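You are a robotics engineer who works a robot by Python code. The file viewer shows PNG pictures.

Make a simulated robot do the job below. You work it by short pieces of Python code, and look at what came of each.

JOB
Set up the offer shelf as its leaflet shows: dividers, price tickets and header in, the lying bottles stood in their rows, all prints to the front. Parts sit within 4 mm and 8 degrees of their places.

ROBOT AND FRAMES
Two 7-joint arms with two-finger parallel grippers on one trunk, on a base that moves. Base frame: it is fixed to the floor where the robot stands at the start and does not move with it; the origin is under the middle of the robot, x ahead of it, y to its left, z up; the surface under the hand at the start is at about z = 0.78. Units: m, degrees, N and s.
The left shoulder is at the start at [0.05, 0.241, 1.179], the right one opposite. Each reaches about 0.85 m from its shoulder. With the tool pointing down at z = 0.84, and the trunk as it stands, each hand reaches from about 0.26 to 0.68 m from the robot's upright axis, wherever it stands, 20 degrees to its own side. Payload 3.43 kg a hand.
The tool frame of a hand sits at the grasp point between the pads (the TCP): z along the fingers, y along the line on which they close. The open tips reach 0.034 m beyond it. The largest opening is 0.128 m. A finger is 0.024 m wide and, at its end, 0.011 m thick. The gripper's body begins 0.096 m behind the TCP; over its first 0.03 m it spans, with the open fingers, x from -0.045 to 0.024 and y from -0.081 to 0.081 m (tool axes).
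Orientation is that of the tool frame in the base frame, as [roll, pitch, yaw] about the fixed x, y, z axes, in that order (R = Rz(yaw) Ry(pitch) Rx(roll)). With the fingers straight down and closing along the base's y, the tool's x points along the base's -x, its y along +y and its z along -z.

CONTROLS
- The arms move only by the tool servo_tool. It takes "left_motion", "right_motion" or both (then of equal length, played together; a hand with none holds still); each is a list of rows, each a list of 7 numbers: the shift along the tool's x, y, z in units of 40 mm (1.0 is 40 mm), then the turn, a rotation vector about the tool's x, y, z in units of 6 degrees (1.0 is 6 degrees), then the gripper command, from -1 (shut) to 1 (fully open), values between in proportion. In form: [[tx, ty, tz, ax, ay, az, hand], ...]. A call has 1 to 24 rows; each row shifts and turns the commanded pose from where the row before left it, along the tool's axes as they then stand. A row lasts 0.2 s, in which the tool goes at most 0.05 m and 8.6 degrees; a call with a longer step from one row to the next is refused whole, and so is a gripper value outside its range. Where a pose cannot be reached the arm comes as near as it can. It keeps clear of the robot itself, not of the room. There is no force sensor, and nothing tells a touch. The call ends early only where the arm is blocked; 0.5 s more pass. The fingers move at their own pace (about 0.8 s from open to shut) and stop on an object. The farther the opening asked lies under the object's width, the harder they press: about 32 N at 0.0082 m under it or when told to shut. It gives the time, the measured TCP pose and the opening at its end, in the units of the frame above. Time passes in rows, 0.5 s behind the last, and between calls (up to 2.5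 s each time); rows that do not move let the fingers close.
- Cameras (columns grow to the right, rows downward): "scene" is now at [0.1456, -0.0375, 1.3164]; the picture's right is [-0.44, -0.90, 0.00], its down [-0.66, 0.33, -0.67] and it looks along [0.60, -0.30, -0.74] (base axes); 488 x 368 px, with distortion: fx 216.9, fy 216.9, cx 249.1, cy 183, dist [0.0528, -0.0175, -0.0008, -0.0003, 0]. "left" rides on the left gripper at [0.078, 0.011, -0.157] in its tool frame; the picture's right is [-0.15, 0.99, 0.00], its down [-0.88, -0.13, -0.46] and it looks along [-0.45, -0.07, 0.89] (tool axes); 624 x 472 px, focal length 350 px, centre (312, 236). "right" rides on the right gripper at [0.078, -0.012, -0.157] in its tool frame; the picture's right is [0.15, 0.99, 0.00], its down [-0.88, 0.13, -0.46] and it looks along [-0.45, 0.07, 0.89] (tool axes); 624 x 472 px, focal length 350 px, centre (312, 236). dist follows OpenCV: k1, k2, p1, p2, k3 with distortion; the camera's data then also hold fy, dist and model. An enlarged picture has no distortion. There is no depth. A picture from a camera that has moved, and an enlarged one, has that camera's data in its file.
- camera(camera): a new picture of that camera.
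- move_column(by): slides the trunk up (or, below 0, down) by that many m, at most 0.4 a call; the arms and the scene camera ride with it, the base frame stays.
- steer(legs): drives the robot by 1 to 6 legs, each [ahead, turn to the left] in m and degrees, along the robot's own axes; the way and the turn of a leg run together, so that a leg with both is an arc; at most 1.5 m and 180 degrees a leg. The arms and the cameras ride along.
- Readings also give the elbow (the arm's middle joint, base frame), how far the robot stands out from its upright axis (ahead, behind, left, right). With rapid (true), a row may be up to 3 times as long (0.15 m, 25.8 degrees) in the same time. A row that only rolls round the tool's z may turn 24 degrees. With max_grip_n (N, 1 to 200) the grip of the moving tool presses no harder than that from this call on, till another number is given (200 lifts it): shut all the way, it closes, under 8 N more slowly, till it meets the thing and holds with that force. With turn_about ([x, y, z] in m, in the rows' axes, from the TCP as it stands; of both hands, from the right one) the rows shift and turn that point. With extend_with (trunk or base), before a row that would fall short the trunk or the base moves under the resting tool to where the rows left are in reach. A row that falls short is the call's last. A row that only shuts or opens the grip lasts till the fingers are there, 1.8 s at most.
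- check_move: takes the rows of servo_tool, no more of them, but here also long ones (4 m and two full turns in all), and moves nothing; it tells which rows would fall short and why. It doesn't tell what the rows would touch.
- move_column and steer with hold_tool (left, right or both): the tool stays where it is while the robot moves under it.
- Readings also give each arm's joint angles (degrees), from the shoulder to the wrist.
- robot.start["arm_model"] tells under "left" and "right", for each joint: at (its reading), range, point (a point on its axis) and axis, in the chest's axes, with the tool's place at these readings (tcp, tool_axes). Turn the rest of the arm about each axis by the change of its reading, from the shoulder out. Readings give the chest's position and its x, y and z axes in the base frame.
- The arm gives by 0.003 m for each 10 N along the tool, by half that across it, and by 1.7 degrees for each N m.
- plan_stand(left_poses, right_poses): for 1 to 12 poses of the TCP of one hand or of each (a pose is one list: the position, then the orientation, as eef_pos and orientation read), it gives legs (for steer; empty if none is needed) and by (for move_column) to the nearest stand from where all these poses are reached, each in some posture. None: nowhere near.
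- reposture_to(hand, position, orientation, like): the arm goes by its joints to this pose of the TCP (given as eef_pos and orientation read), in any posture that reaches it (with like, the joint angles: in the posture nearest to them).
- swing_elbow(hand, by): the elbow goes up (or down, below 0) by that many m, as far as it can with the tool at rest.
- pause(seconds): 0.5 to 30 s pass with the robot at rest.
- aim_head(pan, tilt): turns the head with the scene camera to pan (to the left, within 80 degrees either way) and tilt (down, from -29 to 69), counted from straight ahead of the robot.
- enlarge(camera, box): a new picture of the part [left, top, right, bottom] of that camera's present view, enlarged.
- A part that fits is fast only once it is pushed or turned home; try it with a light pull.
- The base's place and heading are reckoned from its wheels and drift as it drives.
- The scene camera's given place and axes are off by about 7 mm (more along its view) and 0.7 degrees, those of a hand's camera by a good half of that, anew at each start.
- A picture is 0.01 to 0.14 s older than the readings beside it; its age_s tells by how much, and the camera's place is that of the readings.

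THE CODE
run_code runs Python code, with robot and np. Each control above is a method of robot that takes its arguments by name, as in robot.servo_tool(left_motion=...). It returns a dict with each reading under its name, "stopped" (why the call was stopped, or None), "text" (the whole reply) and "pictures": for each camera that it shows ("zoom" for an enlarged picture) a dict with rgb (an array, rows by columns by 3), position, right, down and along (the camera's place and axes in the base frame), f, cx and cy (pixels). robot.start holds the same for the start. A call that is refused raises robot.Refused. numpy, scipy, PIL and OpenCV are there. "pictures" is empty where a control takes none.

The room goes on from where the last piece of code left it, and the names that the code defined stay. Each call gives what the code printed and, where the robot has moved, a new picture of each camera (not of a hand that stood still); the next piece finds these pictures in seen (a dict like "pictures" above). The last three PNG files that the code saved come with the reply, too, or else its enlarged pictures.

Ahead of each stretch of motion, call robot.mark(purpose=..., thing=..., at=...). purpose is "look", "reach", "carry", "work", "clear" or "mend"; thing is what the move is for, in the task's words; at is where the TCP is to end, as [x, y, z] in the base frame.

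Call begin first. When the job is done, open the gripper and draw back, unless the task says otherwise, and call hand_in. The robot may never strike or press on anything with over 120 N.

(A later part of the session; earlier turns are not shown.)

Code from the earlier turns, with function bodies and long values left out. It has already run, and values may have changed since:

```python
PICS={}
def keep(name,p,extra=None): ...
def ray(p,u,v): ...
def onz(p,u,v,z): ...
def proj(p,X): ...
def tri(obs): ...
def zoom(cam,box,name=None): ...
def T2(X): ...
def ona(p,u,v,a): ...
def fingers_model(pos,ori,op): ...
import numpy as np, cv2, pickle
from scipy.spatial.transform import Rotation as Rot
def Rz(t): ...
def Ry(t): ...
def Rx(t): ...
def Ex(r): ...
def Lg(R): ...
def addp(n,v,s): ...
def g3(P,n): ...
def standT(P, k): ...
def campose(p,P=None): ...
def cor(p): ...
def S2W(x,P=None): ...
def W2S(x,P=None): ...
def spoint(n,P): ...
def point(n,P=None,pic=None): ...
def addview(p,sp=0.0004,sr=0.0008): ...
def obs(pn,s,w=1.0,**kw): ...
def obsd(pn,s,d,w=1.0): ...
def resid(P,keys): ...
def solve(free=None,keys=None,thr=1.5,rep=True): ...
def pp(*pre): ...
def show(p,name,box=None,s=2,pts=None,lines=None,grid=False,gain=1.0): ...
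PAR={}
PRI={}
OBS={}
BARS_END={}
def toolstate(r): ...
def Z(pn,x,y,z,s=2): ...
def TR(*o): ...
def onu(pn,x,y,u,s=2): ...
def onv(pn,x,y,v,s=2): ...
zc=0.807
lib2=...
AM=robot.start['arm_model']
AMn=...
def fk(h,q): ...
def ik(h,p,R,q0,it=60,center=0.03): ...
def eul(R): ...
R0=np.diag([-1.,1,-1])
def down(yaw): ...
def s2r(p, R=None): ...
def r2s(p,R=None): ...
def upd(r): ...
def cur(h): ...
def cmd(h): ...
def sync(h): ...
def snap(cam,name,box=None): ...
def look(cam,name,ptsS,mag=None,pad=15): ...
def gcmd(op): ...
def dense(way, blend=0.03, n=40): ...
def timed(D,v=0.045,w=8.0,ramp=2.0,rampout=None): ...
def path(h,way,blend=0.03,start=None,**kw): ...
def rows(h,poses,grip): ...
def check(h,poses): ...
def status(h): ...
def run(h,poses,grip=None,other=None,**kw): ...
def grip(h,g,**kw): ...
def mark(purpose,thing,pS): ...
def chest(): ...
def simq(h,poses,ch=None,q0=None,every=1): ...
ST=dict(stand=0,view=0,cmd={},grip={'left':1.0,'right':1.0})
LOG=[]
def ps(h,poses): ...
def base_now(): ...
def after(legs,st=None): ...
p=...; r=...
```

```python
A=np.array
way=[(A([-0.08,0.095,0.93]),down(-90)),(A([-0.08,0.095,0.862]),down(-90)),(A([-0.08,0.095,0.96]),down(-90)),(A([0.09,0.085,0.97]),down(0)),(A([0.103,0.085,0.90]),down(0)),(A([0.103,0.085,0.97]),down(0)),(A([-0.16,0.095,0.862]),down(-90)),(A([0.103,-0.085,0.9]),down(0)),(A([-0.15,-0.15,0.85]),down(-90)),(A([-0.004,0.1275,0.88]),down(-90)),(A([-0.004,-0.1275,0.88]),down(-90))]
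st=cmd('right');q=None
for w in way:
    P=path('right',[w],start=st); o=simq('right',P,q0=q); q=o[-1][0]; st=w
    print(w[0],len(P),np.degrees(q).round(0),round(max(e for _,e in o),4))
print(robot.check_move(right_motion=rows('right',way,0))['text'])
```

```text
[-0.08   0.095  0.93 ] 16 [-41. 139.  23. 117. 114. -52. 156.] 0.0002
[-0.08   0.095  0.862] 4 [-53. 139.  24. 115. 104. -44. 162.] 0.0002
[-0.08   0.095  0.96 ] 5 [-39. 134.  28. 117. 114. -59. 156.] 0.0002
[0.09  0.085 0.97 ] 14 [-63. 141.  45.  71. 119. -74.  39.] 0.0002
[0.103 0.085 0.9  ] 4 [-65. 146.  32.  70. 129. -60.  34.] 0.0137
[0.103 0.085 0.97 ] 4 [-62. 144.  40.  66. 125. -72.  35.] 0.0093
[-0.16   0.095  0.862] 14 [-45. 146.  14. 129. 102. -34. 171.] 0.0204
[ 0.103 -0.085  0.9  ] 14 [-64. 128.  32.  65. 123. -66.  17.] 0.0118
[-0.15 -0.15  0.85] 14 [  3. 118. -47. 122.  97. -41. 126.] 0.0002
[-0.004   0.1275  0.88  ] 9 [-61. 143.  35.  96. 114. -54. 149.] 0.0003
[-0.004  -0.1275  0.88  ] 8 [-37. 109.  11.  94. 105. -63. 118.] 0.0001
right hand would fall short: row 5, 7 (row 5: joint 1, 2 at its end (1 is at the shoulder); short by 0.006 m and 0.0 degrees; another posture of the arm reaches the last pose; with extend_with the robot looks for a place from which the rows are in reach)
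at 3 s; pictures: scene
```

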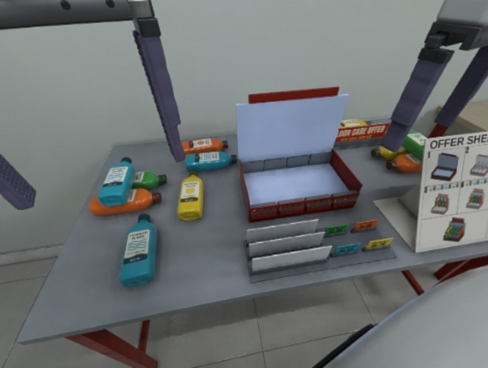

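```python
def margin(h,q):
    lo,hi=AMn[h]['rg'].T; return np.degrees(np.minimum(q-lo,hi-q))
def iks(h,p,R,ch=None,n=40,seed=0):
    c,Rc=chest() if ch is None else ch; rg=np.random.default_rng(seed); lo,hi=AMn[h]['rg'].T; out=[]
    for i in range(n):
        q,e=ik(h,Rc.T@(p-c),Rc.T@R,lo+(hi-lo)*rg.uniform(0.1,0.9,7),it=80)
        if e<1e-3: out.append(q)
    return sorted(out,key=lambda q:-margin(h,q).min())
c,Rc=chest()
for q in iks('right',A([-0.08,0.095,0.93]),down(-90))[:16]:
    print(np.degrees(q).round(0),margin('right',q).min().round(0),(c+Rc@fk('right',q)[2][3]).round(2))
print()
for q in iks('right',A([-0.08,0.095,0.93]),down(90))[:10]:
    print(np.degrees(q).round(0),margin('right',q).min().round(0),(c+Rc@fk('right',q)[2][3]).round(2))
```

```text
[ 104.   62. -109.  117.  -87.   81.  -17.] 27.0 [-0.18 -0.18  1.21]
[ 68.  62. -67. 117. -97.  98. -17.] 17.0 [-0.19 -0.18  1.13]
[ 68.  62. -66. 117. -97.  98. -17.] 17.0 [-0.19 -0.18  1.12]
[-45. 133.  30. 117. -71.  58. -21.] 14.0 [-0.19 -0.14  1.32]
[  60.   59.  -56.  117. -100.  103.  -18.] 12.0 [-0.19 -0.18  1.1 ]
[-52. 126.  41. 117. 103. -66. 161.] 11.0 [-0.19 -0.16  1.29]
[-54. 126.  43. 117. 102. -67. 161.] 11.0 [-0.19 -0.16  1.28]
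[-54. 125.  43. 117. 102. -67. 161.] 11.0 [-0.19 -0.16  1.28]
[  64.   61.  -61.  117.   81. -100.  162.] 10.0 [-0.19 -0.18  1.11]
[ 120.   58. -128.  117.   98.  -72.  162.] 10.0 [-0.19 -0.17  1.26]
[ 83.  63. -84. 117.  87. -91. 163.] 9.0 [-0.19 -0.19  1.16]
[ 128.   53. -140.  117.  -77.   65.  -19.] 7.0 [-0.19 -0.16  1.29]
[-60. 122.  51. 117.  99. -72. 162.] 6.0 [-0.19 -0.17  1.26]
[  48.   53.  -40.  117. -106.  112.  -20.] 3.0 [-0.2  -0.16  1.06]
[  48.   53.  -40.  117. -106.  112.  -20.] 3.0 [-0.2  -0.16  1.06]
[  47.   53.  -39.  117.   73. -113.  159.] 2.0 [-0.2  -0.16  1.06]

[ 103.   63. -107.  117.   92.  -82.  -17.] 27.0 [-0.18 -0.18  1.21]
[ 103.   63. -107.  117.   92.  -82.  -17.] 27.0 [-0.18 -0.18  1.21]
[-49. 129.  36. 117. 105. -63. -20.] 17.0 [-0.19 -0.15  1.3 ]
[-45. 133.  30. 117. 109. -58. -21.] 14.0 [-0.19 -0.14  1.32]
[-45. 133.  30. 117. -71.  58. 158.] 14.0 [-0.19 -0.14  1.32]
[-44. 135.  28. 117. 110. -56. -22.] 12.0 [-0.19 -0.13  1.33]
[-43. 135.  27. 117. -69.  55. 157.] 12.0 [-0.19 -0.13  1.33]
[ 126.   55. -136.  117.  -79.   67.  161.] 11.0 [-0.19 -0.16  1.28]
[-58. 123.  49. 117. -81.  71. 162.] 8.0 [-0.19 -0.17  1.26]
[-59. 122.  50. 117. -81.  71. 162.] 7.0 [-0.19 -0.17  1.26]
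at 3 s; pictures: none, as the robot has not moved
```

```python
q0=np.radians(ST['r']['right_joint angles'])
pg=A([-0.08,0.095,0.965]);Rg=down(90)
q1,e=ik('right',Rc.T@(pg-c),Rc.T@Rg,np.radians([110,61,-114,117,94,-80,-17]));print(np.degrees(q1).round(0),e)
for t in np.linspace(0,1,9):
    x,R,P,_=fk('right',q0+(q1-q0)*t); print(round(t,2),'tcp',(c+Rc@x).round(3),'z',(Rc@R[:,2]).round(2),'wrist',(c+Rc@P[5]).round(2),'elbow',(c+Rc@P[3]).round(2))
way=[(A([-0.08,0.095,0.862]),down(90)),(A([-0.08,0.095,0.96]),down(90)),(A([0.09,0.085,0.97]),down(0)),(A([0.103,0.085,0.90]),down(0)),(A([0.103,0.085,0.97]),down(0)),(A([-0.16,0.095,0.862]),down(90)),(A([0.103,-0.085,0.9]),down(0)),(A([-0.15,-0.15,0.85]),down(-90)),(A([-0.004,0.1275,0.88]),down(-90)),(A([-0.15,-0.06,0.85]),down(-90)),(A([-0.004,-0.1275,0.88]),down(-90))]
st=(pg,Rg);q=q1
for w in way:
    P=path('right',[w],start=st); o=simq('right',P,q0=q); q=o[-1][0]; st=w
    print(w[0],len(P),np.degrees(q).round(0),round(max(e for _,e in o),4),(c+Rc@fk('right',q)[2][3]).round(2))
```

```text
[ 111.   62. -111.  117.   98.  -84.  -17.] 2.4020757214308397e-05
0.0 tcp [-0.138 -0.084  1.175] z [ 0.  0. -1.] wrist [-0.14 -0.08  1.41] elbow [-0.35 -0.26  1.3 ]
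0.12 tcp [-0.128 -0.089  1.134] z [-0.02  0.11 -0.99] wrist [-0.12 -0.11  1.37] elbow [-0.35 -0.28  1.26]
0.25 tcp [-0.116 -0.075  1.094] z [-0.04  0.19 -0.98] wrist [-0.11 -0.12  1.32] elbow [-0.34 -0.28  1.23]
0.38 tcp [-0.106 -0.046  1.057] z [-0.07  0.25 -0.97] wrist [-0.09 -0.11  1.29] elbow [-0.32 -0.28  1.2 ]
0.5 tcp [-0.098 -0.008  1.028] z [-0.1   0.27 -0.96] wrist [-0.07 -0.07  1.25] elbow [-0.29 -0.27  1.18]
0.62 tcp [-0.093  0.031  1.005] z [-0.12  0.25 -0.96] wrist [-0.07 -0.03  1.23] elbow [-0.26 -0.25  1.17]
0.75 tcp [-0.091  0.066  0.988] z [-0.11  0.2  -0.97] wrist [-0.06  0.02  1.22] elbow [-0.23 -0.23  1.18]
0.88 tcp [-0.088  0.088  0.974] z [-0.07  0.11 -0.99] wrist [-0.07  0.06  1.21] elbow [-0.2  -0.21  1.2 ]
1.0 tcp [-0.08   0.095  0.965] z [ 0.  0. -1.] wrist [-0.08  0.09  1.2 ] elbow [-0.19 -0.18  1.23]
[-0.08   0.095  0.862] 5 [  93.   61. -109.  115.   84.  -74.  -16.] 0.0 [-0.18 -0.18  1.18]
[-0.08   0.095  0.96 ] 5 [100.  63. -98. 117.  94. -89. -17.] 0.0 [-0.19 -0.19  1.2 ]
[0.09  0.085 0.97 ] 14 [ 96.  47. -95.  71.  94. -91.  44.] 0.0 [-0.14 -0.11  1.2 ]
[0.103 0.085 0.9  ] 4 [ 88.  44. -95.  66.  91. -84.  42.] 0.0 [-0.13 -0.1   1.17]
[0.103 0.085 0.97 ] 4 [ 94.  45. -92.  66.  93. -92.  42.] 0.0 [-0.13 -0.1   1.2 ]
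[-0.16   0.095  0.862] 14 [ 80.  66. -97. 131.  76. -81.  -3.] 0.0 [-0.2  -0.2   1.15]
[ 0.103 -0.085  0.9  ] 14 [ 82.  62. -85.  64.  88. -86.  22.] 0.0 [-0.18 -0.18  1.16]
[-0.15 -0.15  0.85] 14 [ 64. 107. -89. 122.  84. -66. 126.] 0.0 [-0.38 -0.29  1.21]
[-0.004   0.1275  0.88  ] 9 [ 73.  51. -79.  95.  80. -89. 154.] 0.0001 [-0.15 -0.13  1.12]
[-0.15 -0.06  0.85] 8 [ 60.  96. -82. 129.  78. -71. 146.] 0.0001 [-0.33 -0.28  1.19]
[-0.004  -0.1275  0.88  ] 6 [ 65.  84. -73.  94.  87. -82. 120.] 0.0001 [-0.27 -0.26  1.16]
at 3 s; pictures: none, as the robot has not moved
```

```python
def repost(h,p,R,q):
    pr,Rr=s2r(p,R)
    r=robot.reposture_to(hand=h,position=[float(x) for x in pr],orientation=[float(x) for x in eul(Rr)],like=[float(x) for x in np.degrees(q)])
    upd(r); ST['cmd'][h]=(pr,Rr)
    if r['stopped']: print('STOPPED',r['stopped'])
    status(h); return r
mark('reach','divider',[-0.08,0.095,0.862])
r=repost('right',pg,Rg,q1)
print(r['text'])
```

```text
right t=6.6 S [-0.0791  0.0941  0.964 ] err mm [ 0.9 -0.9 -1. ] deg [-0.1  0.2  0.3] open 0.1282 q [107.2, 62.7, -106.1, 116.3, 96.8, -86.0, -18.0] elbow [-0.19 -0.18  1.22] chest [0.0005, 0.0002, 1.1778]
time_s: 6.6
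left_eef_pos: [0.3728, -0.0006, 1.214]
left_orientation: [180.0, 0.0, 180.0]
left_opening: 0.1281
left_joint angles: [126.3, 10.3, -84.8, 82.0, 124.8, -104.9, 78.2]
left_elbow: [0.2982, 0.2756, 1.3611]
right_eef_pos: [0.4026, -0.2841, 0.964]
right_orientation: [179.8, -0.1, -109.7]
right_opening: 0.1282
right_joint angles: [107.2, 62.7, -106.1, 116.3, 96.8, -86.0, -18.0]
right_elbow: [0.2023, -0.5074, 1.219]
trunk travel left (down, up): [-0.35, 0.051]
robot x, y, heading: [-0.0027, -0.0019, 0.1]
stands out: [0.483, 0.28, 0.336, 0.575]
chest position: [0.0005, 0.0002, 1.1778]
chest axes: [[1.0, 0.0, 0.0], [0.0, 1.0, 0.0002], [0.0, -0.0002, 1.0]]
head pan, tilt: [-30.0, 43.1]
at 7 s; pictures: scene, right
```

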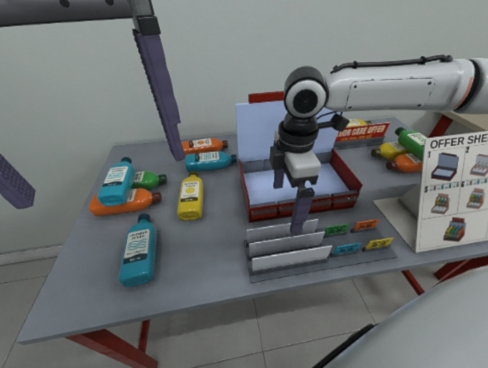

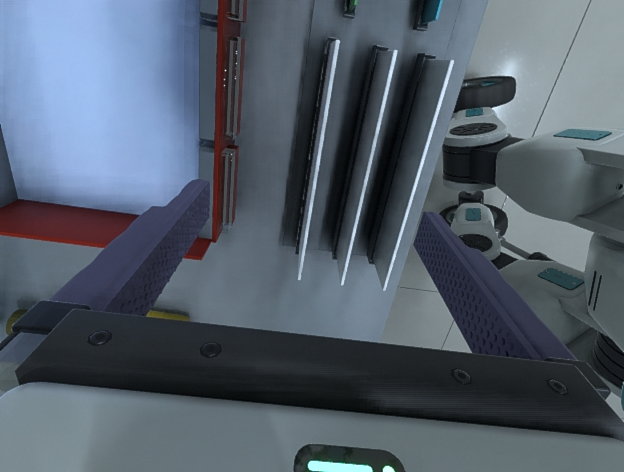

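```python
def P_(*ns): return [point(n) for n in ns]
def shelf_pts(): 
    ns=['FLbot','FRbot','FLtop','FRtop','SLf','SRf','SLb','SRb','BBRend','BBLend','FTLend','FTRend','PLf','PRf']+[t+str(k)+s for t in('BB','BT','BF','FT') for k in range(3) for s in 'LR']+[t+str(k)+s for t in('PB','PT') for k in range(4) for s in 'LR']
    return ns
def predict(pn,ns,s=2):
    p=cor(pn);H,W=p['rgb'].shape[:2];o={}
    for n in ns:
        X=point(n,pic=PICS[pn])
        if (X-p['position'])@p['along']<0.03: continue
        q=proj(p,X)[0]
        if 0<q[0]<W and 0<q[1]<H: o[n]=(int(round(q[0]*s)),int(round(q[1]*s)))
    print(pn,o); return o
ALL=shelf_pts()+list(BARS_END)
p=snap('right','a1',[300,20,470,149]); show(p,'a'); predict('a1',ALL)
p=snap('right','a2',[180,170,410,344]); show(p,'b'); predict('a2',ALL)
p=snap('right','a3',[150,0,350,151]); show(p,'c',gain=1.3); predict('a3',ALL)
print(p['position'],ST['tool']['right'][1].T@(p['position']-ST['tool']['right'][0]),ST['tool']['right'][1].T@np.c_[p['right'],p['down'],p['along']])
p=PICS['s_right'];T=p['tool']['right'];print(T[1].T@(p['position']-T[0]),T[1].T@np.c_[p['right'],p['down'],p['along']])
```

```text
a1 {'D1R': (1089, 304), 'D2R': (674, 230), 'D3R': (250, 155), 'TbL': (972, 5)}
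a2 {'FLbot': (261, 237), 'FLtop': (177, 396), 'SLf': (101, 490), 'FTLend': (84, 366), 'PB0L': (281, 271), 'PT0L': (265, 305), 'D1L': (1090, 654), 'D2L': (862, 625), 'D3L': (632, 596)}
a3 {'FT0R': (286, 865), 'FT1L': (288, 190), 'FT1R': (288, 81), 'PB0R': (536, 914), 'PB1L': (540, 834), 'PB1R': (572, 249), 'PB2L': (578, 146), 'PT0R': (516, 938), 'PT1L': (520, 855), 'PT1R': (551, 244), 'PT2L': (557, 135), 'D3R': (1148, 257)}
[ 0.3862 -0.3609  1.1231] [ 0.0781 -0.0099 -0.159 ] [[ 0.1463 -0.8803 -0.4514]
 [ 0.9893  0.131   0.0653]
 [ 0.0016 -0.4561  0.8899]]
[ 0.0781 -0.0126 -0.1569] [[ 0.1454 -0.8793 -0.4536]
 [ 0.9894  0.1291  0.0668]
 [-0.0001 -0.4584  0.8887]]
at 7 s; pictures: a.png, b.png, c.png
```

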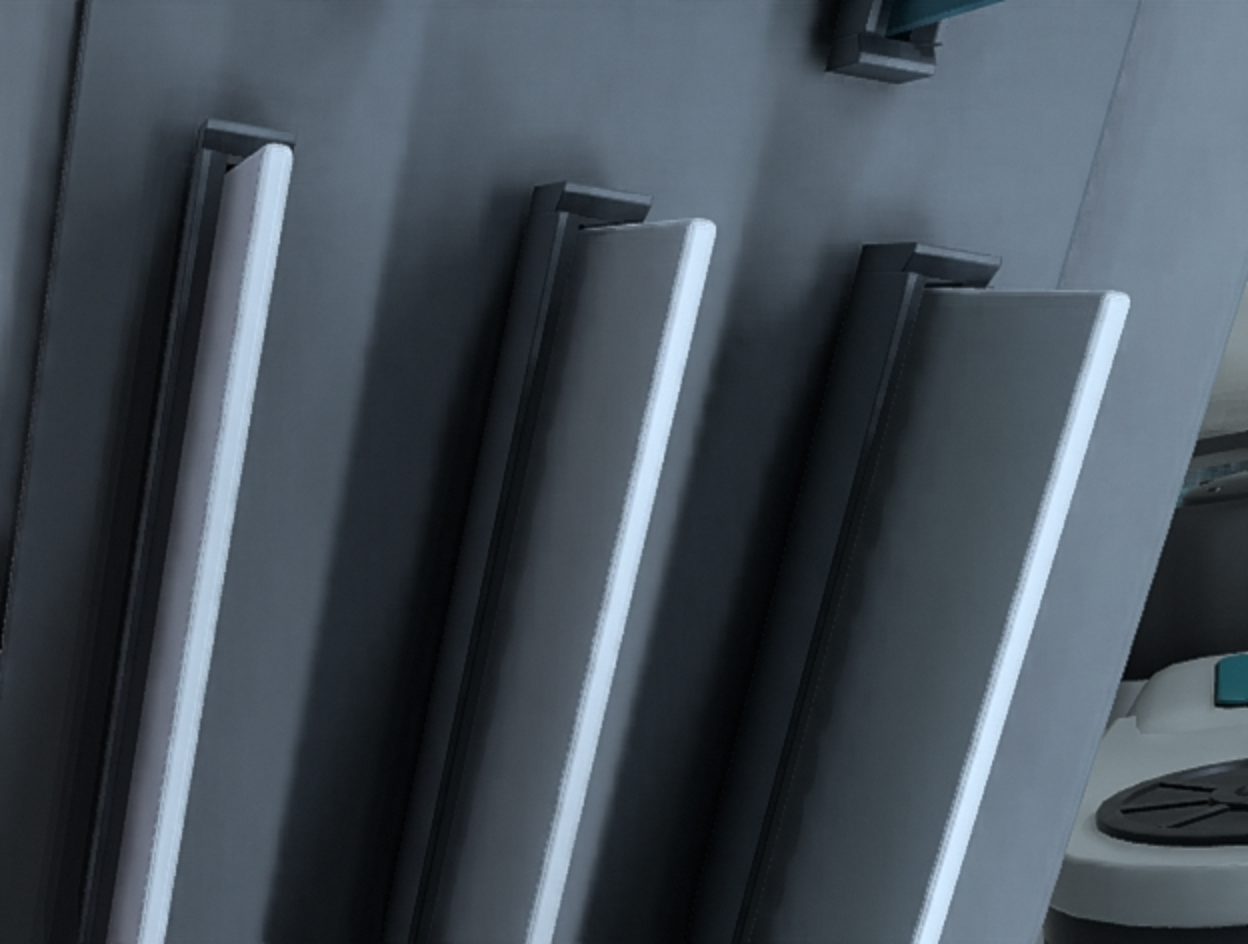

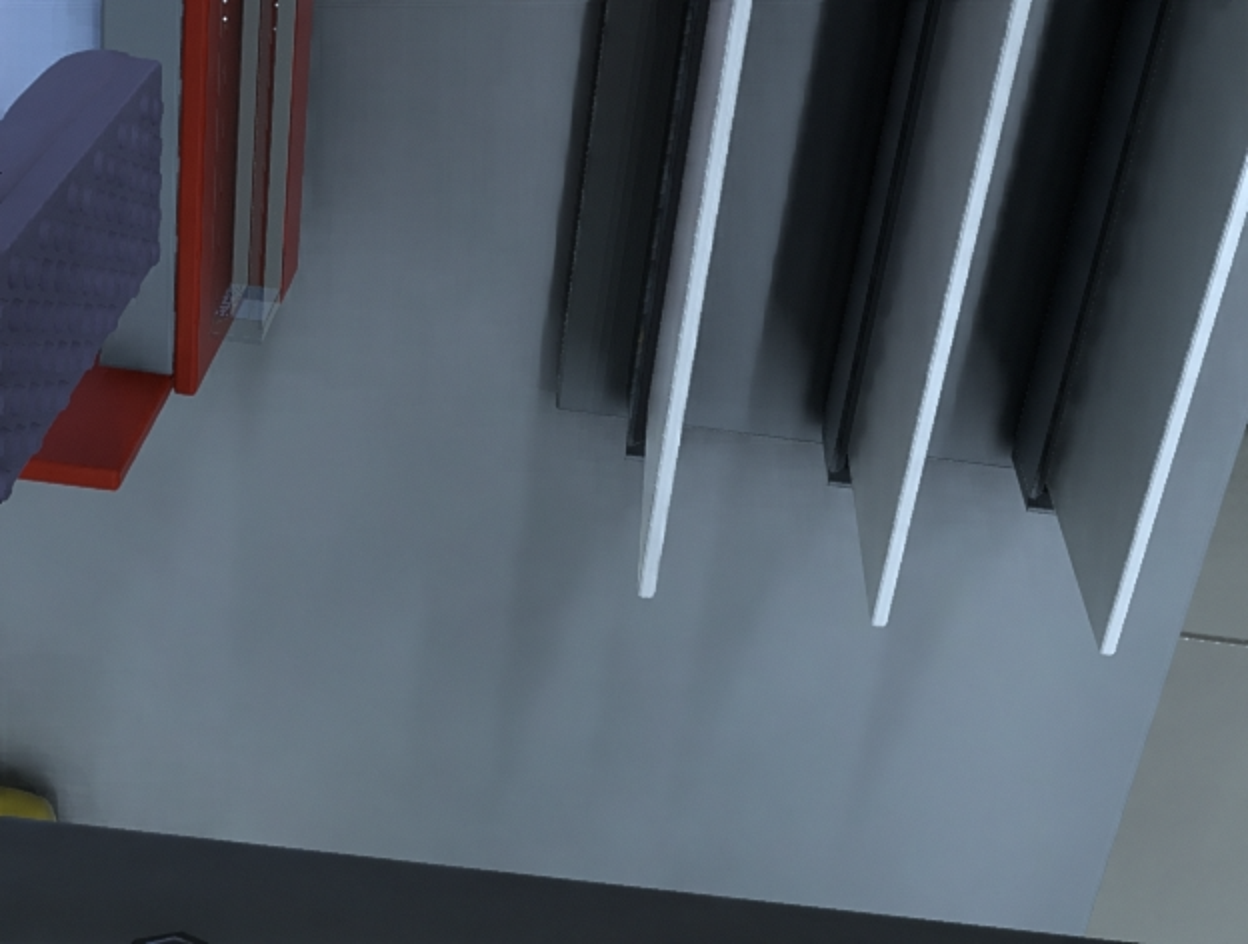

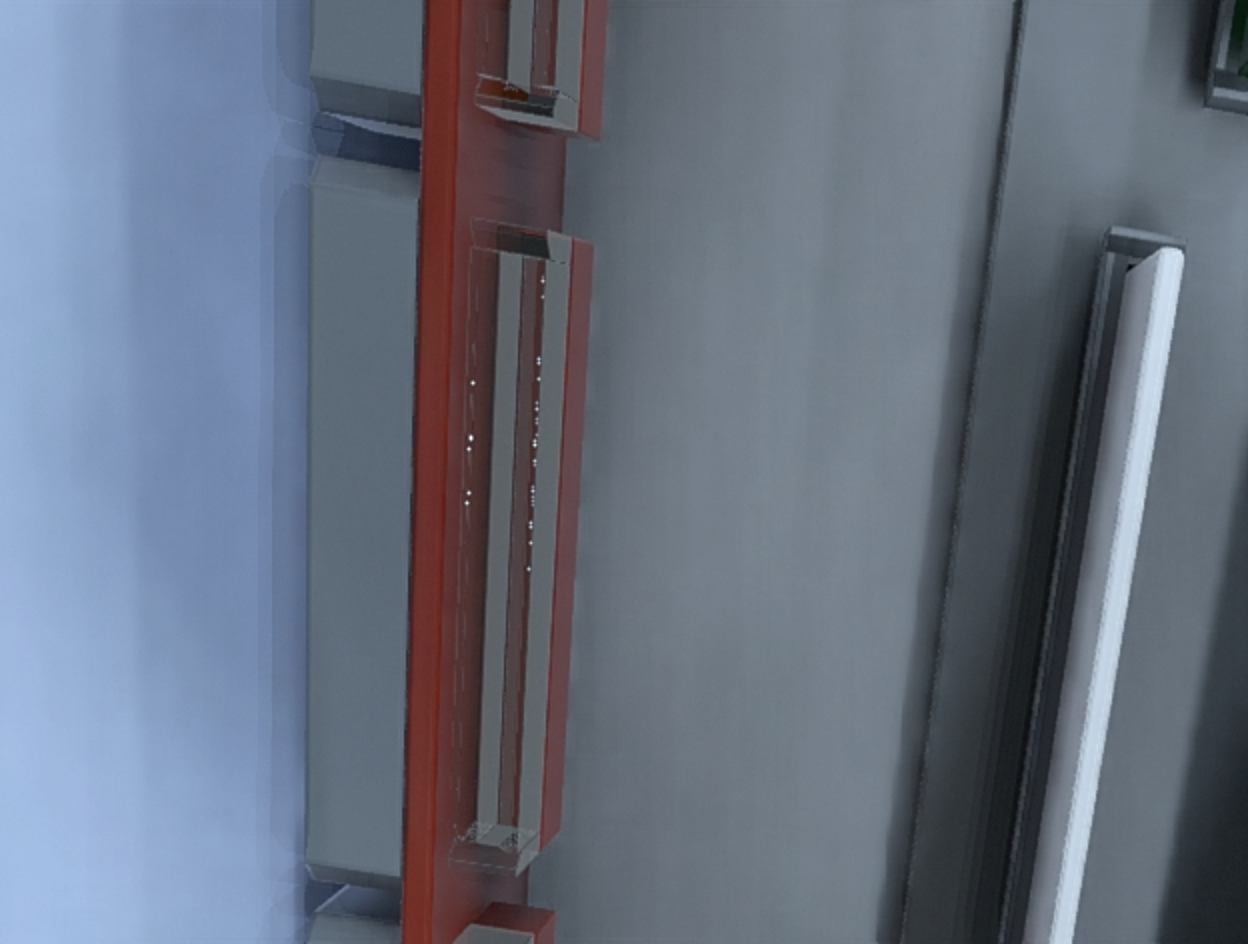

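```python
def rel(p,h):
    T=p['tool'][h] if 'tool' in p else ST['tool'][h]; return T[1].T@(p['position']-T[0]),np.degrees(Lg(T[1].T@np.c_[p['right'],p['down'],p['along']]))
print('seen',rel(seen['right'],'right'))
for i in range(2):
    r=robot.camera(camera='right'); print(r['text'][:300]); print(rel(r['pictures']['right'],'right'))
print('start',rel(PICS['s_right'],'right'),rel(PICS['r_t'],'right'))
print('left',rel(PICS['s_left'],'left'),rel(robot.camera(camera='left')['pictures']['left'],'left'))
def fkrep(h,r):
    x,R,_,_=fk(h,np.radians(r[h+'_joint angles']));Rc=np.array(r['chest axes']).T
    return np.array(r['chest position'])+Rc@x,Rc@R
for r in (LOG[0],LOG[-1]):
    for h in('right','left'):
        x,R=fkrep(h,r);T=toolstate(r)[h];print(h,x,T[0],(T[1].T@(x-T[0])*1000).round(1),np.degrees(Lg(T[1].T@R)).round(2))
print(PICS['h30']['position'],seen['scene']['position'],PICS['h30']['along'],seen['scene']['along'])
```

```text
seen (array([ 0.0781, -0.0099, -0.159 ]), array([-22.2898, -19.3693,  79.9261]))
taken
(array([ 0.0781, -0.0099, -0.159 ]), array([-22.2898, -19.3693,  79.9261]))
taken
(array([ 0.0781, -0.0099, -0.159 ]), array([-22.2898, -19.3693,  79.9261]))
start (array([ 0.0781, -0.0126, -0.1569]), array([-22.4812, -19.4059,  79.9831])) (array([ 0.0781, -0.0126, -0.1569]), array([-22.4847, -19.4059,  79.9793]))
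left (array([ 0.0779,  0.0103, -0.1579]), array([-20.0915, -23.2532,  96.3632])) (array([ 0.0779,  0.0103, -0.1579]), array([-20.0931, -23.2638,  96.3623]))
right [ 0.2862 -0.4315  1.1751] [ 0.2849 -0.4295  1.1747] [-1.3 -2.  -0.4] [-0.01 -0.12 -0.  ]
left [ 0.3736 -0.0023  1.2146] [ 0.3729 -0.0004  1.2138] [-0.7 -1.9 -0.8] [-0.   -0.08 -0.04]
right [ 0.4026 -0.2829  0.9645] [ 0.4026 -0.2841  0.964 ] [-1.1  0.4 -0.5] [ 0.06 -0.06  0.04]
left [ 0.3735 -0.0003  1.2143] [ 0.3728 -0.0006  1.214 ] [-0.7  0.3 -0.3] [ 0.02 -0.05 -0.12]
[ 0.1469 -0.0445  1.3236] [ 0.1468 -0.0447  1.3227] [ 0.6322 -0.3657 -0.6831] [ 0.6323 -0.3655 -0.6831]
at 7 s; pictures: none, as the robot has not moved
```

```python
lib3=r'''
def toolpose(p,h,P=None):
    P=PAR if P is None else P
    pos,R,op=p['tool'][h]; v='v%s%s_'%(h[0],p['tv'])
    Rs,ts=standT(P,p.get('stand',0))
    return Rs@(pos+R@g3(P,v+'p'))+ts, Rs@R@Ex(g3(P,v+'r')), op
def campose(p,P=None):
    P=PAR if P is None else P; c=p['cam']
    if c=='scene':
        R=np.c_[p['right'],p['down'],p['along']]; v='v%s_'%p['view']
        o=np.array(p['position'])+R@(g3(P,c+'_p')+g3(P,v+'p')); R=R@Ex(g3(P,c+'_r')+g3(P,v+'r'))
        Rs,ts=standT(P,p.get('stand',0)); return Rs@o+ts,Rs@R
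    x,Rt,_=toolpose(p,c,P); m,Rm=M0[c]; R=Rt@Rm
    return x+Rt@m+R@g3(P,c+'_p'), R@Ex(g3(P,c+'_r'))
def addview(p):
    if p['cam']=='scene': v='v%s_'%p['view'];sp,sr=0.001,0.0015
    else: v='v%s%s_'%(p['cam'][0],p['tv']);sp,sr=0.0005,0.0012
    for i in range(3): addp(v+'p%d'%i,0,sp); addp(v+'r%d'%i,0,sr)
_point=point
def point(n,P=None,pic=None):
    P=PAR if P is None else P
    if n[0]=='@':
        h,m=n[1:].split(':'); pos,R,op=toolpose(pic,h,P)
        if m[0]=='f':
            sx=1 if m[1]=='+' else -1; sy=1 if m[2]=='+' else -1
            x=np.array([sx*P['fw'],sy*(op/2+P['fo']),P['fz']])
        else: x=g3(P,'T_'+m)
        return pos+R@x
    return _point(n,P,pic)
def snap(cam,name,box=None):
    if box is None: p=robot.camera(camera=cam)['pictures'][cam]
    else: p=robot.enlarge(camera=cam,box=[int(round(b)) for b in box])['pictures']['zoom']
    p=dict(p); p.update(cam=cam,view='%s%d'%(cam[0].upper(),ST['view']),tv=ST['view'],stand=ST['stand'],tool=ST['tool']); PICS[name]=p; return p
def truetool(h):
    x,R,_=toolpose(dict(tool=ST['tool'],tv=ST['view'],stand=ST['stand']),h); return W2S(x),Rz(PAR['syaw']).T@R
'''
open('lib3.py','w').write(lib3)
M0={}
for h in('left','right'):
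    p=PICS['s_'+h];T=p['tool'][h];M0[h]=(T[1].T@(p['position']-T[0]),Rot.from_matrix(T[1].T@np.c_[p['right'],p['down'],p['along']]).as_matrix())
exec(lib3)
for n,p in PICS.items(): p['tv']=ST['view'] if n in('a1','a2','a3') else 0
for n in [n for n in PAR if n[0]=='v']: del PAR[n],PRI[n]
for pn in set(k[0] for k in OBS): addview(PICS[pn])
predict('a1',ALL);predict('a2',ALL);predict('a3',ALL)
obs('a1',2,D3R=(277,146),D2R=(703,221),D1R=(1116,294))
obs('a2',2,D3L=(646,597),D2L=(879,626),D1L=(1107,655),FLtop=(195,394),SLf=(117,490),FTLend=(100,365),PB0L=(298,270),PT0L=(281,303))
obs('a3',2,FT0R=(305,863),FT1L=(310,183),FT1R=(310,76),PB0R=(555,911),PB1L=(560,831),PB1R=(594,244),PB2L=(600,141),PT1R=(572,238),PT2L=(578,132))
solve(); pp(*[n for n in PAR if n[0] not in 'v']); pp('vr*','vl*')
print(truetool('right'))
```

```text
a1 {'D1R': (1121, 299), 'D2R': (703, 225), 'D3R': (276, 150)}
a2 {'FLbot': (270, 238), 'FLtop': (188, 399), 'SLf': (112, 495), 'FTLend': (94, 370), 'PB0L': (291, 273), 'PT0L': (275, 308), 'D1L': (1105, 658), 'D2L': (876, 629), 'D3L': (645, 601)}
a3 {'FT0R': (298, 867), 'FT1L': (301, 185), 'FT1R': (302, 75), 'PB0R': (548, 914), 'PB1L': (552, 834), 'PB1R': (585, 245), 'PB2L': (591, 140), 'PT0R': (528, 939), 'PT1L': (533, 855), 'PT1R': (565, 239), 'PT2L': (571, 130), 'D3R': (1170, 253)}
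rms px 0.54 n 178
[(('r_c', 'BT2L'), (-1.5, -0.3)), (('r_c', 'BF1R'), (2.8, 1.0)), (('r_c', 'BF1L'), (2.0, 1.1)), (('l_p1', 'PB1R'), (1.8, -0.1)), (('l_p1', 'PB0R'), (-1.8, 0.2)), (('h30_a', 'PB2L'), (-2.0, -0.2)), (('h30_a', 'PT0L'), (1.5, 0.6))]
scene_p0=-0.0036(1.3), scene_r0=-0.0018(2.0), scene_p1=-0.0043(1.3), scene_r1=-0.0094(2.0), scene_p2=-0.0072(1.4), scene_r2=0.0068(1.8), left_p0=-0.0030(0.4), left_r0=0.0007(1.6), left_p1=-0.0027(0.5), left_r1=0.0013(1.6), left_p2=0.0072(1.2), left_r2=0.0022(1.5), right_p0=-0.0011(0.4), right_r0=0.0039(1.3), right_p1=-0.0032(0.5), right_r1=-0.0000(1.5), right_p2=-0.0079(1.0), right_r2=-0.0003(1.4), sx=0.4443(0.5), sy=-0.3999(0.5), syaw=-0.3489(1.4), W=0.1724(0.3), tw=0.0039(0.2), zt=0.7776(1.2), zf=0.8449(1.1), zs=0.8768(1.1), zfl=0.8179(1.2), zc=0.8626(1.2), zc2=0.8459(1.1), ub=0.1900(0.4), uB=0.2017(0.4), uf=0.0153(0.1), p=0.0851(0.1), g=0.0022(0.1), gc=0.0052(0.0), pd=0.0098(0.1), pw=0.0369(0.1), zpb=0.8083(1.1), zpt=0.8230(1.1), zP=1.0677(1.2), tP=0.0070(1.2), DL=0.1946(0.3), Dz=0.8585(1.1), TL=0.0659(0.2), Tz=0.8298(1.1), fw=0.0118(0.1), fo=0.0004(0.3), fz=0.0340(0.7), D1u=-0.1598(0.3), D1v=0.0950(0.2), D1t=-0.0012(1.0), D2u=-0.1198(0.3), D2v=0.0950(0.2), D2t=-0.0011(0.9), D3u=-0.0798(0.2), D3v=0.0949(0.2), D3t=-0.0020(1.0), Tgu=-0.0897(0.2), Tgv=-0.0602(0.2), Tgt=-0.0035(3.3), Tou=-0.0897(0.3), Tov=-0.1500(0.3), Tot=-0.0015(4.3), Tbu=-0.1498(0.3), Tbv=-0.0603(0.2), Tbt=-0.0015(3.6), Tyu=-0.1498(0.3), Tyv=-0.1501(0.3), Tyt=0.0014(3.8)
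vl0_p0=-0.0001(0.4), vl0_r0=-0.0002(1.2), vl0_p1=0.0000(0.5), vl0_r1=-0.0001(1.2), vl0_p2=0.0001(0.5), vl0_r2=-0.0001(1.1), vr0_p0=0.0000(0.4), vr0_r0=-0.0013(1.2), vr0_p1=-0.0003(0.4), vr0_r1=-0.0005(1.1), vr0_p2=0.0003(0.4), vr0_r2=-0.0003(0.9), vr2_p0=-0.0002(0.4), vr2_r0=0.0013(1.2), vr2_p1=0.0001(0.4), vr2_r1=0.0005(1.1), vr2_p2=-0.0004(0.4), vr2_r2=0.0003(0.9)
(array([-0.0789,  0.0947,  0.9644]), array([[ 0.0047, -1.    , -0.0022],
       [-1.    , -0.0047, -0.0023],
       [ 0.0023,  0.0022, -1.    ]]))
at 7 s; pictures: none, as the robot has not moved
```

```python
def synctrue(h): ST['cmd'][h]=s2r(*truetool(h))
synctrue('right')
mark('reach','divider',[-0.0798,0.095,0.860])
P=path('right',[(A([-0.0798,0.095,0.92]),down(90)),(A([-0.0798,0.095,0.860]),down(90))],v=0.014,ramp=3,blend=0.02)
print(len(P),[round(p[2],3) for p,_ in P])
r=run('right',P,gcmd(0.02))
look('right','b1',[[-0.08,0.095,0.86],[-0.08,0.0,0.86]],pad=40); show('b1','a',s=1.5)
```

```text
11 [np.float64(0.962), np.float64(0.956), np.float64(0.945), np.float64(0.932), np.float64(0.919), np.float64(0.906), np.float64(0.893), np.float64(0.88), np.float64(0.869), np.float64(0.862), np.float64(0.86)]
right t=9.0 S [-0.0796  0.0958  0.8606] err mm [0.2 0.8 0.6] deg [-0.1   0.2  -0.21] open 0.0198 q [96.3, 60.6, -112.8, 114.7, 85.6, -73.2, -15.7] elbow [-0.18 -0.17  1.19] chest [-0.0007, -0.0008, 1.1755]
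at 9 s; pictures: scene, right, a.png
```

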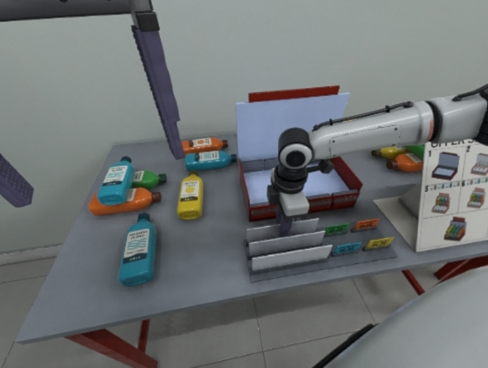

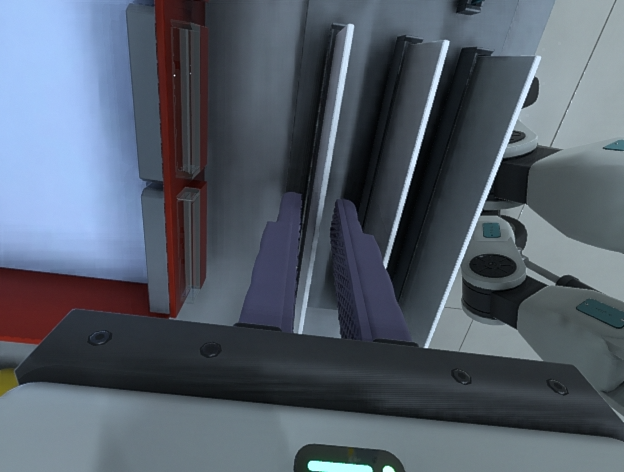

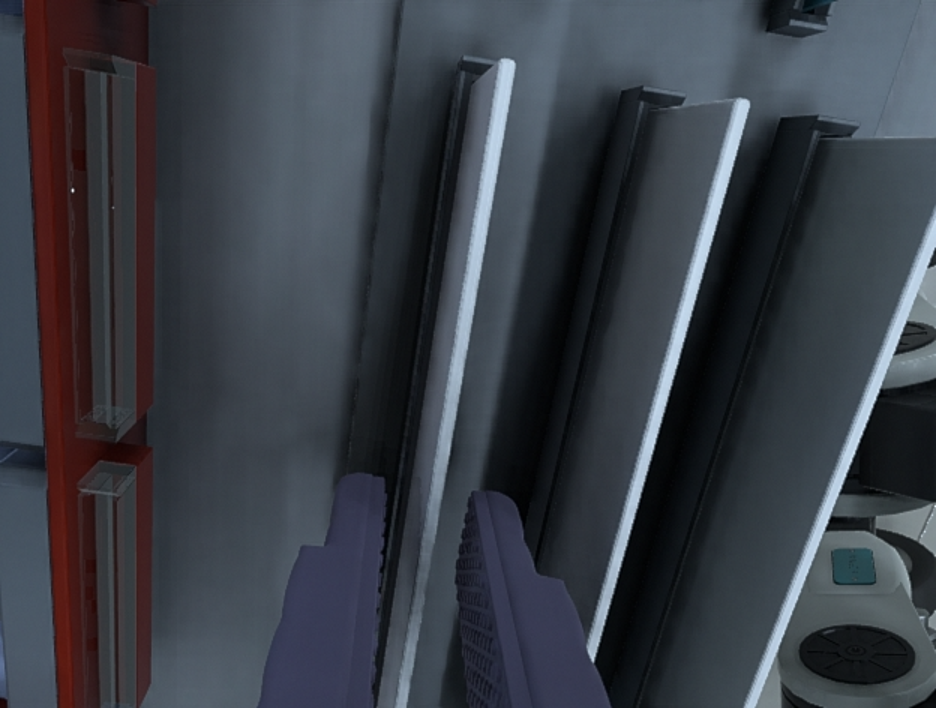

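```python
predict('b1',['D3R','D2R','PB1R','PB1L','PB0R'],1.5)
obs('b1',1.5,D3R=(506,61),D2R=(742,101),PB1R=(156,68),PB0R=(153,448))
mark('carry','divider',[0.103,0.085,0.897])
c0=cmd('right')
P=path('right',[(c0[0]+[0,0,0.11],down(90)),(A([0.097,0.085,0.97]),down(0)),(A([0.097,0.085,0.950]),down(0))],blend=[0.02,0.015],ramp=3)
print(len(P))
r=run('right',[c0]+P,-1)
```

```text
b1 {'D3R': (510, 61), 'D2R': (745, 101), 'PB1R': (158, 70), 'PB1L': (155, 405), 'PB0R': (155, 447)}
17
right t=13.5 S [0.0963 0.0851 0.9502] err mm [-0.7  0.1  0.2] deg [-0.2  -0.1   0.09] open 0.0021 q [101.7, 44.7, -108.8, 68.9, 101.4, -83.2, 42.1] elbow [-0.14 -0.1   1.22] chest [-0.0002, -0.0, 1.1772]
at 14 s; pictures: scene, right
```

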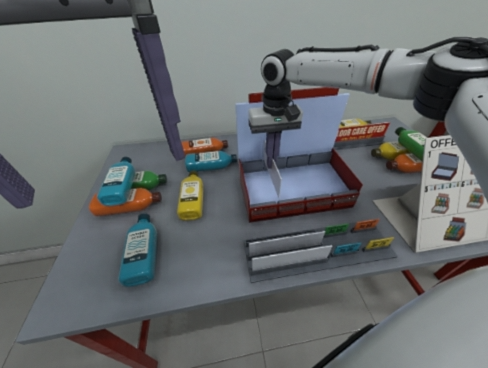

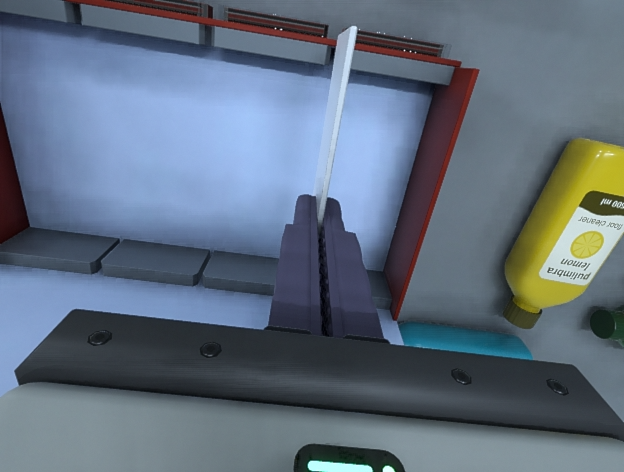

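```python
for n,v in dict(d1FT=(0.097,0,0.0015),d1FB=(0.097,0,0.078),d1BT=(-0.097,0,0.0015),d1BB=(-0.097,0,0.078)).items():
    for i in range(3): addp('T_%s%d'%(n,i),v[i],0.005 if i!=1 else 0.001)
TD=['@right:d1'+k for k in('FT','FB','BT','BB')]
p=snap('right','c1',[290,10,490,161]); show(p,'a'); predict('c1',ALL+TD)
p=snap('scene','c2',[240,148,321,209]); show(p,'b',s=2.5); predict('c2',ALL+TD,2.5)
p=snap('right','c3',[0,200,300,427]); show(p,'c'); predict('c3',ALL+TD)
```

```text
c1 {'FLbot': (893, 319), 'FLtop': (1080, 326), 'SLf': (1191, 374), 'FTLend': (1004, 470), 'FT0L': (316, 356), 'FT0R': (223, 341), 'PB0L': (930, 222), 'PB0R': (337, 119), 'PB1L': (244, 103), 'PT0L': (971, 219), 'PT0R': (347, 110), 'PT1L': (249, 93), '@right:d1FT': (390, 113), '@right:d1FB': (308, 172)}
c2 {'FLtop': (133, 923), 'SLf': (127, 796), 'BBLend': (14, 391), 'FTLend': (139, 857), 'BB0L': (346, 350), 'BB0R': (364, 348), 'BB1L': (686, 309), 'BB1R': (703, 307), 'BB2L': (1016, 268), 'BB2R': (1033, 266), 'BT0L': (329, 175), 'BT0R': (372, 170), 'BT1L': (678, 134), 'BT1R': (720, 130), 'BT2L': (1019, 95), 'BT2R': (1060, 90), 'BF0L': (340, 205), 'BF0R': (383, 200), 'BF1L': (693, 163), 'BF1R': (735, 159), 'BF2L': (1037, 123), 'BF2R': (1078, 118), 'FT0L': (529, 803), 'FT0R': (580, 795), 'FT1L': (940, 745), 'FT1R': (989, 738), 'PT1R': (963, 914), 'PT2L': (1017, 906), '@right:d1FT': (624, 467), '@right:d1FB': (589, 767), '@right:d1BB': (360, 159)}
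c3 {'BBRend': (132, 109), 'BB0R': (1241, 252), 'BB1L': (897, 208), 'BB1R': (878, 205), 'BB2L': (522, 159), 'BB2R': (502, 157), 'BT0R': (1212, 406), 'BT1L': (857, 363), 'BT1R': (807, 357), 'BT2L': (438, 312), 'BT2R': (386, 305), 'BF0R': (1219, 361), 'BF1L': (857, 316), 'BF1R': (806, 310), 'BF2L': (432, 264), 'BF2R': (379, 257), '@right:d1BT': (1222, 705), '@right:d1BB': (1239, 406)}
at 14 s; pictures: a.png, b.png, c.png
```

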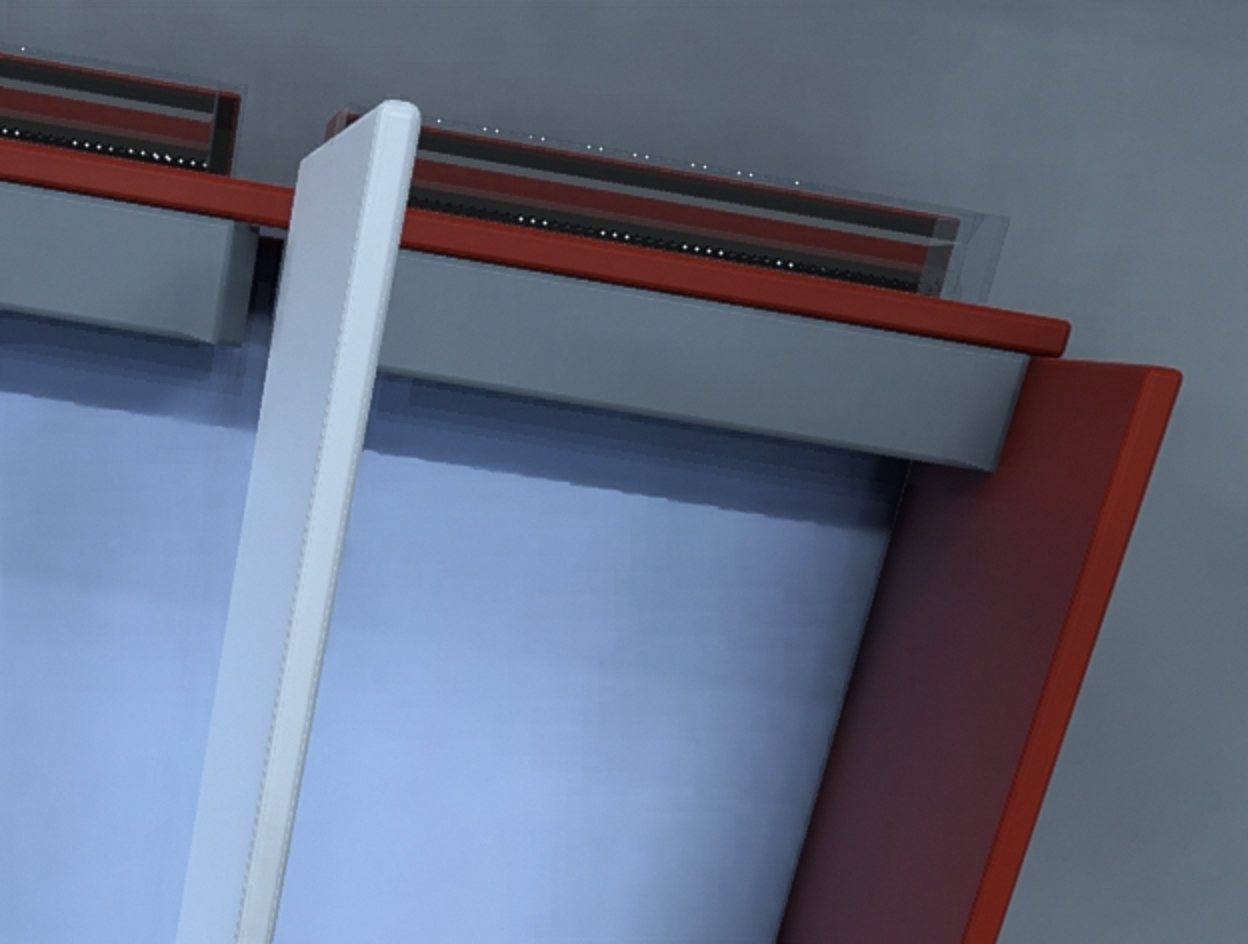

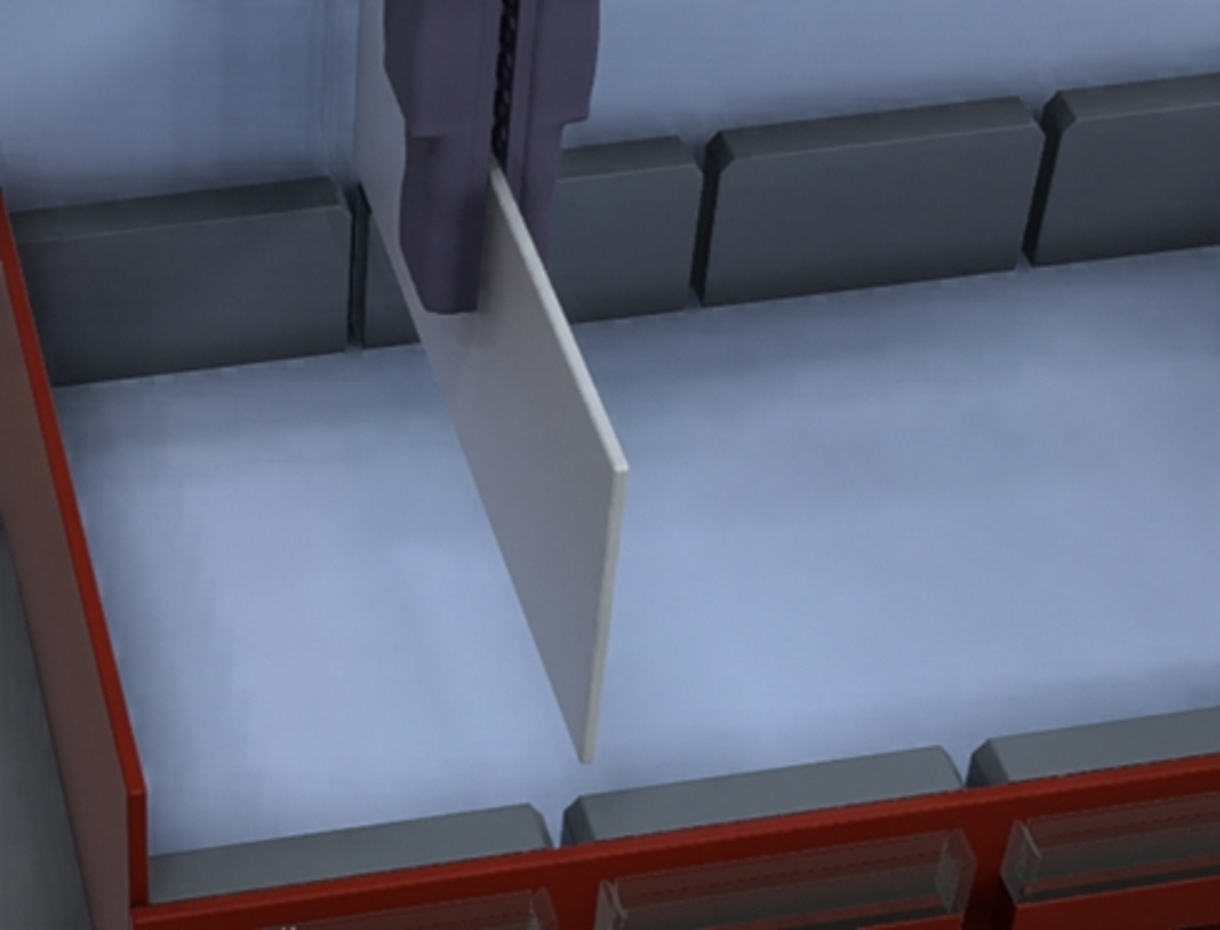

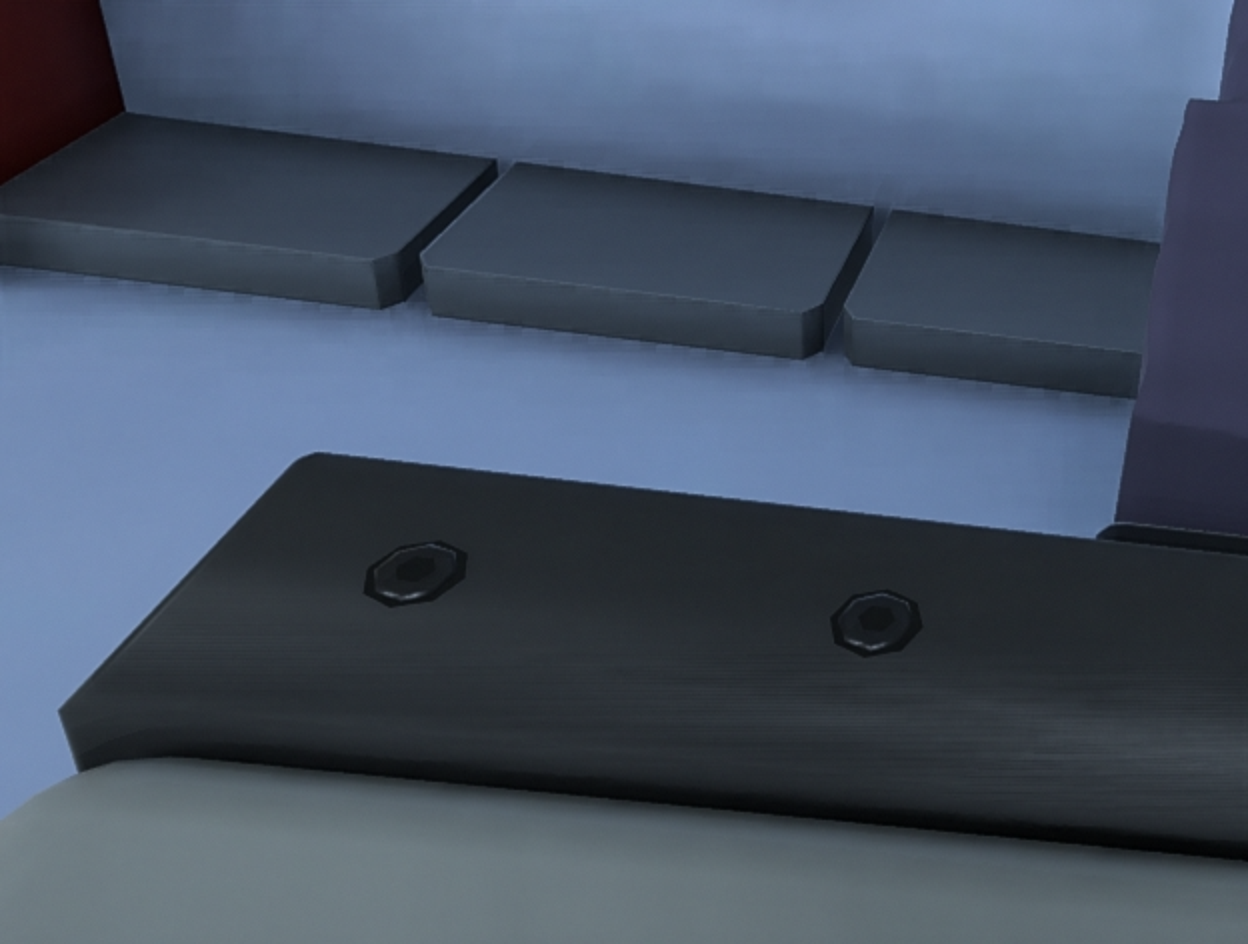

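```python
obsd('c1',2,{'FLtop':(1072,323),'SLf':(1184,371),'FTLend':(994,471),'FT0R':(212,342),'PT0L':(961,219),'PT1L':(240,95),'@right:d1FT':(398,102),'@right:d1FB':(311,163)})
obsd('c2',2.5,{'BB0L':(345,351),'BB0R':(363,349),'BB1L':(687,309),'BB1R':(704,306),'BB2L':(1016,268),'BB2R':(1033,265),'BT0L':(330,176),'BT1L':(677,134),'BT1R':(720,131),'BT2L':(1018,96),'BT2R':(1059,91),'FT0L':(530,802),'FT0R':(580,795),'FT1L':(940,745),'FT1R':(989,738),'@right:d1FT':(622,468),'@right:d1FB':(586,764),'@right:d1BB':(360,155)})
obs('c3',2,BBRend=(126,111),BB2R=(496,159),BB2L=(516,161),BB1R=(873,207),BB1L=(893,209),BT2R=(381,309),BT2L=(433,315),BT1R=(803,359),BT1L=(853,366),BF2R=(374,261),BF1R=(801,313),BF1L=(853,319))
solve(); pp('sx','sy','syaw','zt','zfl','zc','zf','uB','ub','uf','DL','Dz','right*','T_d1*')
print(truetool('right')); 
for n in TD: print(n,W2S(point(n,pic=PICS['c1'])))
print('front wall inner',Z('c1',1062,358,PAR['zf']),Z('c1',700,299,PAR['zf']),Z('c1',100,199,PAR['zf']),'outer',Z('c1',100,157,PAR['zf']))
print('back',Z('c3',600,336,PAR['zc']),Z('c3',1000,382,PAR['zc']))
```

```text
rms px 0.51 n 220
[(('r_c', 'BT2L'), (-1.5, -0.3)), (('r_c', 'BF1R'), (2.8, 1.0)), (('r_c', 'BF1L'), (2.1, 1.1)), (('l_p1', 'PB1R'), (1.8, -0.0)), (('l_p1', 'PB0R'), (-1.8, 0.2)), (('h30_a', 'PB2L'), (-2.0, -0.2)), (('h30_a', 'PT0L'), (1.5, 0.6))]
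right_p0=-0.0011(0.3), right_r0=0.0037(1.2), right_p1=-0.0033(0.4), right_r1=-0.0000(1.2), right_p2=-0.0079(0.9), right_r2=0.0005(1.2), sx=0.4442(0.4), sy=-0.4001(0.3), syaw=-0.3493(1.3), zt=0.7781(1.0), zf=0.8452(1.0), zfl=0.8183(1.0), zc=0.8628(1.0), ub=0.1901(0.3), uB=0.2018(0.3), uf=0.0155(0.1), DL=0.1946(0.3), Dz=0.8585(0.9), T_d1FT0=0.0977(0.3), T_d1FT1=0.0003(0.2), T_d1FT2=0.0005(1.0), T_d1FB0=0.0977(0.3), T_d1FB1=0.0002(0.2), T_d1FB2=0.0758(1.0), T_d1BT0=-0.0970(5.0), T_d1BT1=-0.0000(1.0), T_d1BT2=0.0015(5.0), T_d1BB0=-0.0965(3.0), T_d1BB1=-0.0004(0.8), T_d1BB2=0.0757(2.4)
(array([0.0962, 0.0858, 0.95  ]), array([[-1.    , -0.001 ,  0.0018],
       [-0.001 ,  1.    , -0.0024],
       [-0.0017, -0.0024, -1.    ]]))
@right:d1FT [-0.0014  0.086   0.9494]
@right:d1FB [-0.0013  0.0857  0.874 ]
@right:d1BT [0.1933 0.0859 0.9487]
@right:d1BB [0.1929 0.0853 0.8745]
front wall inner [0.0034 0.1725 0.8452] [0.0036 0.1316 0.8452] [0.0037 0.0657 0.8452] outer [-0.0002  0.0651  0.8452]
back [ 0.2021 -0.0464  0.8628] [0.2016 0.0359 0.8628]
at 14 s; pictures: none, as the robot has not moved
```

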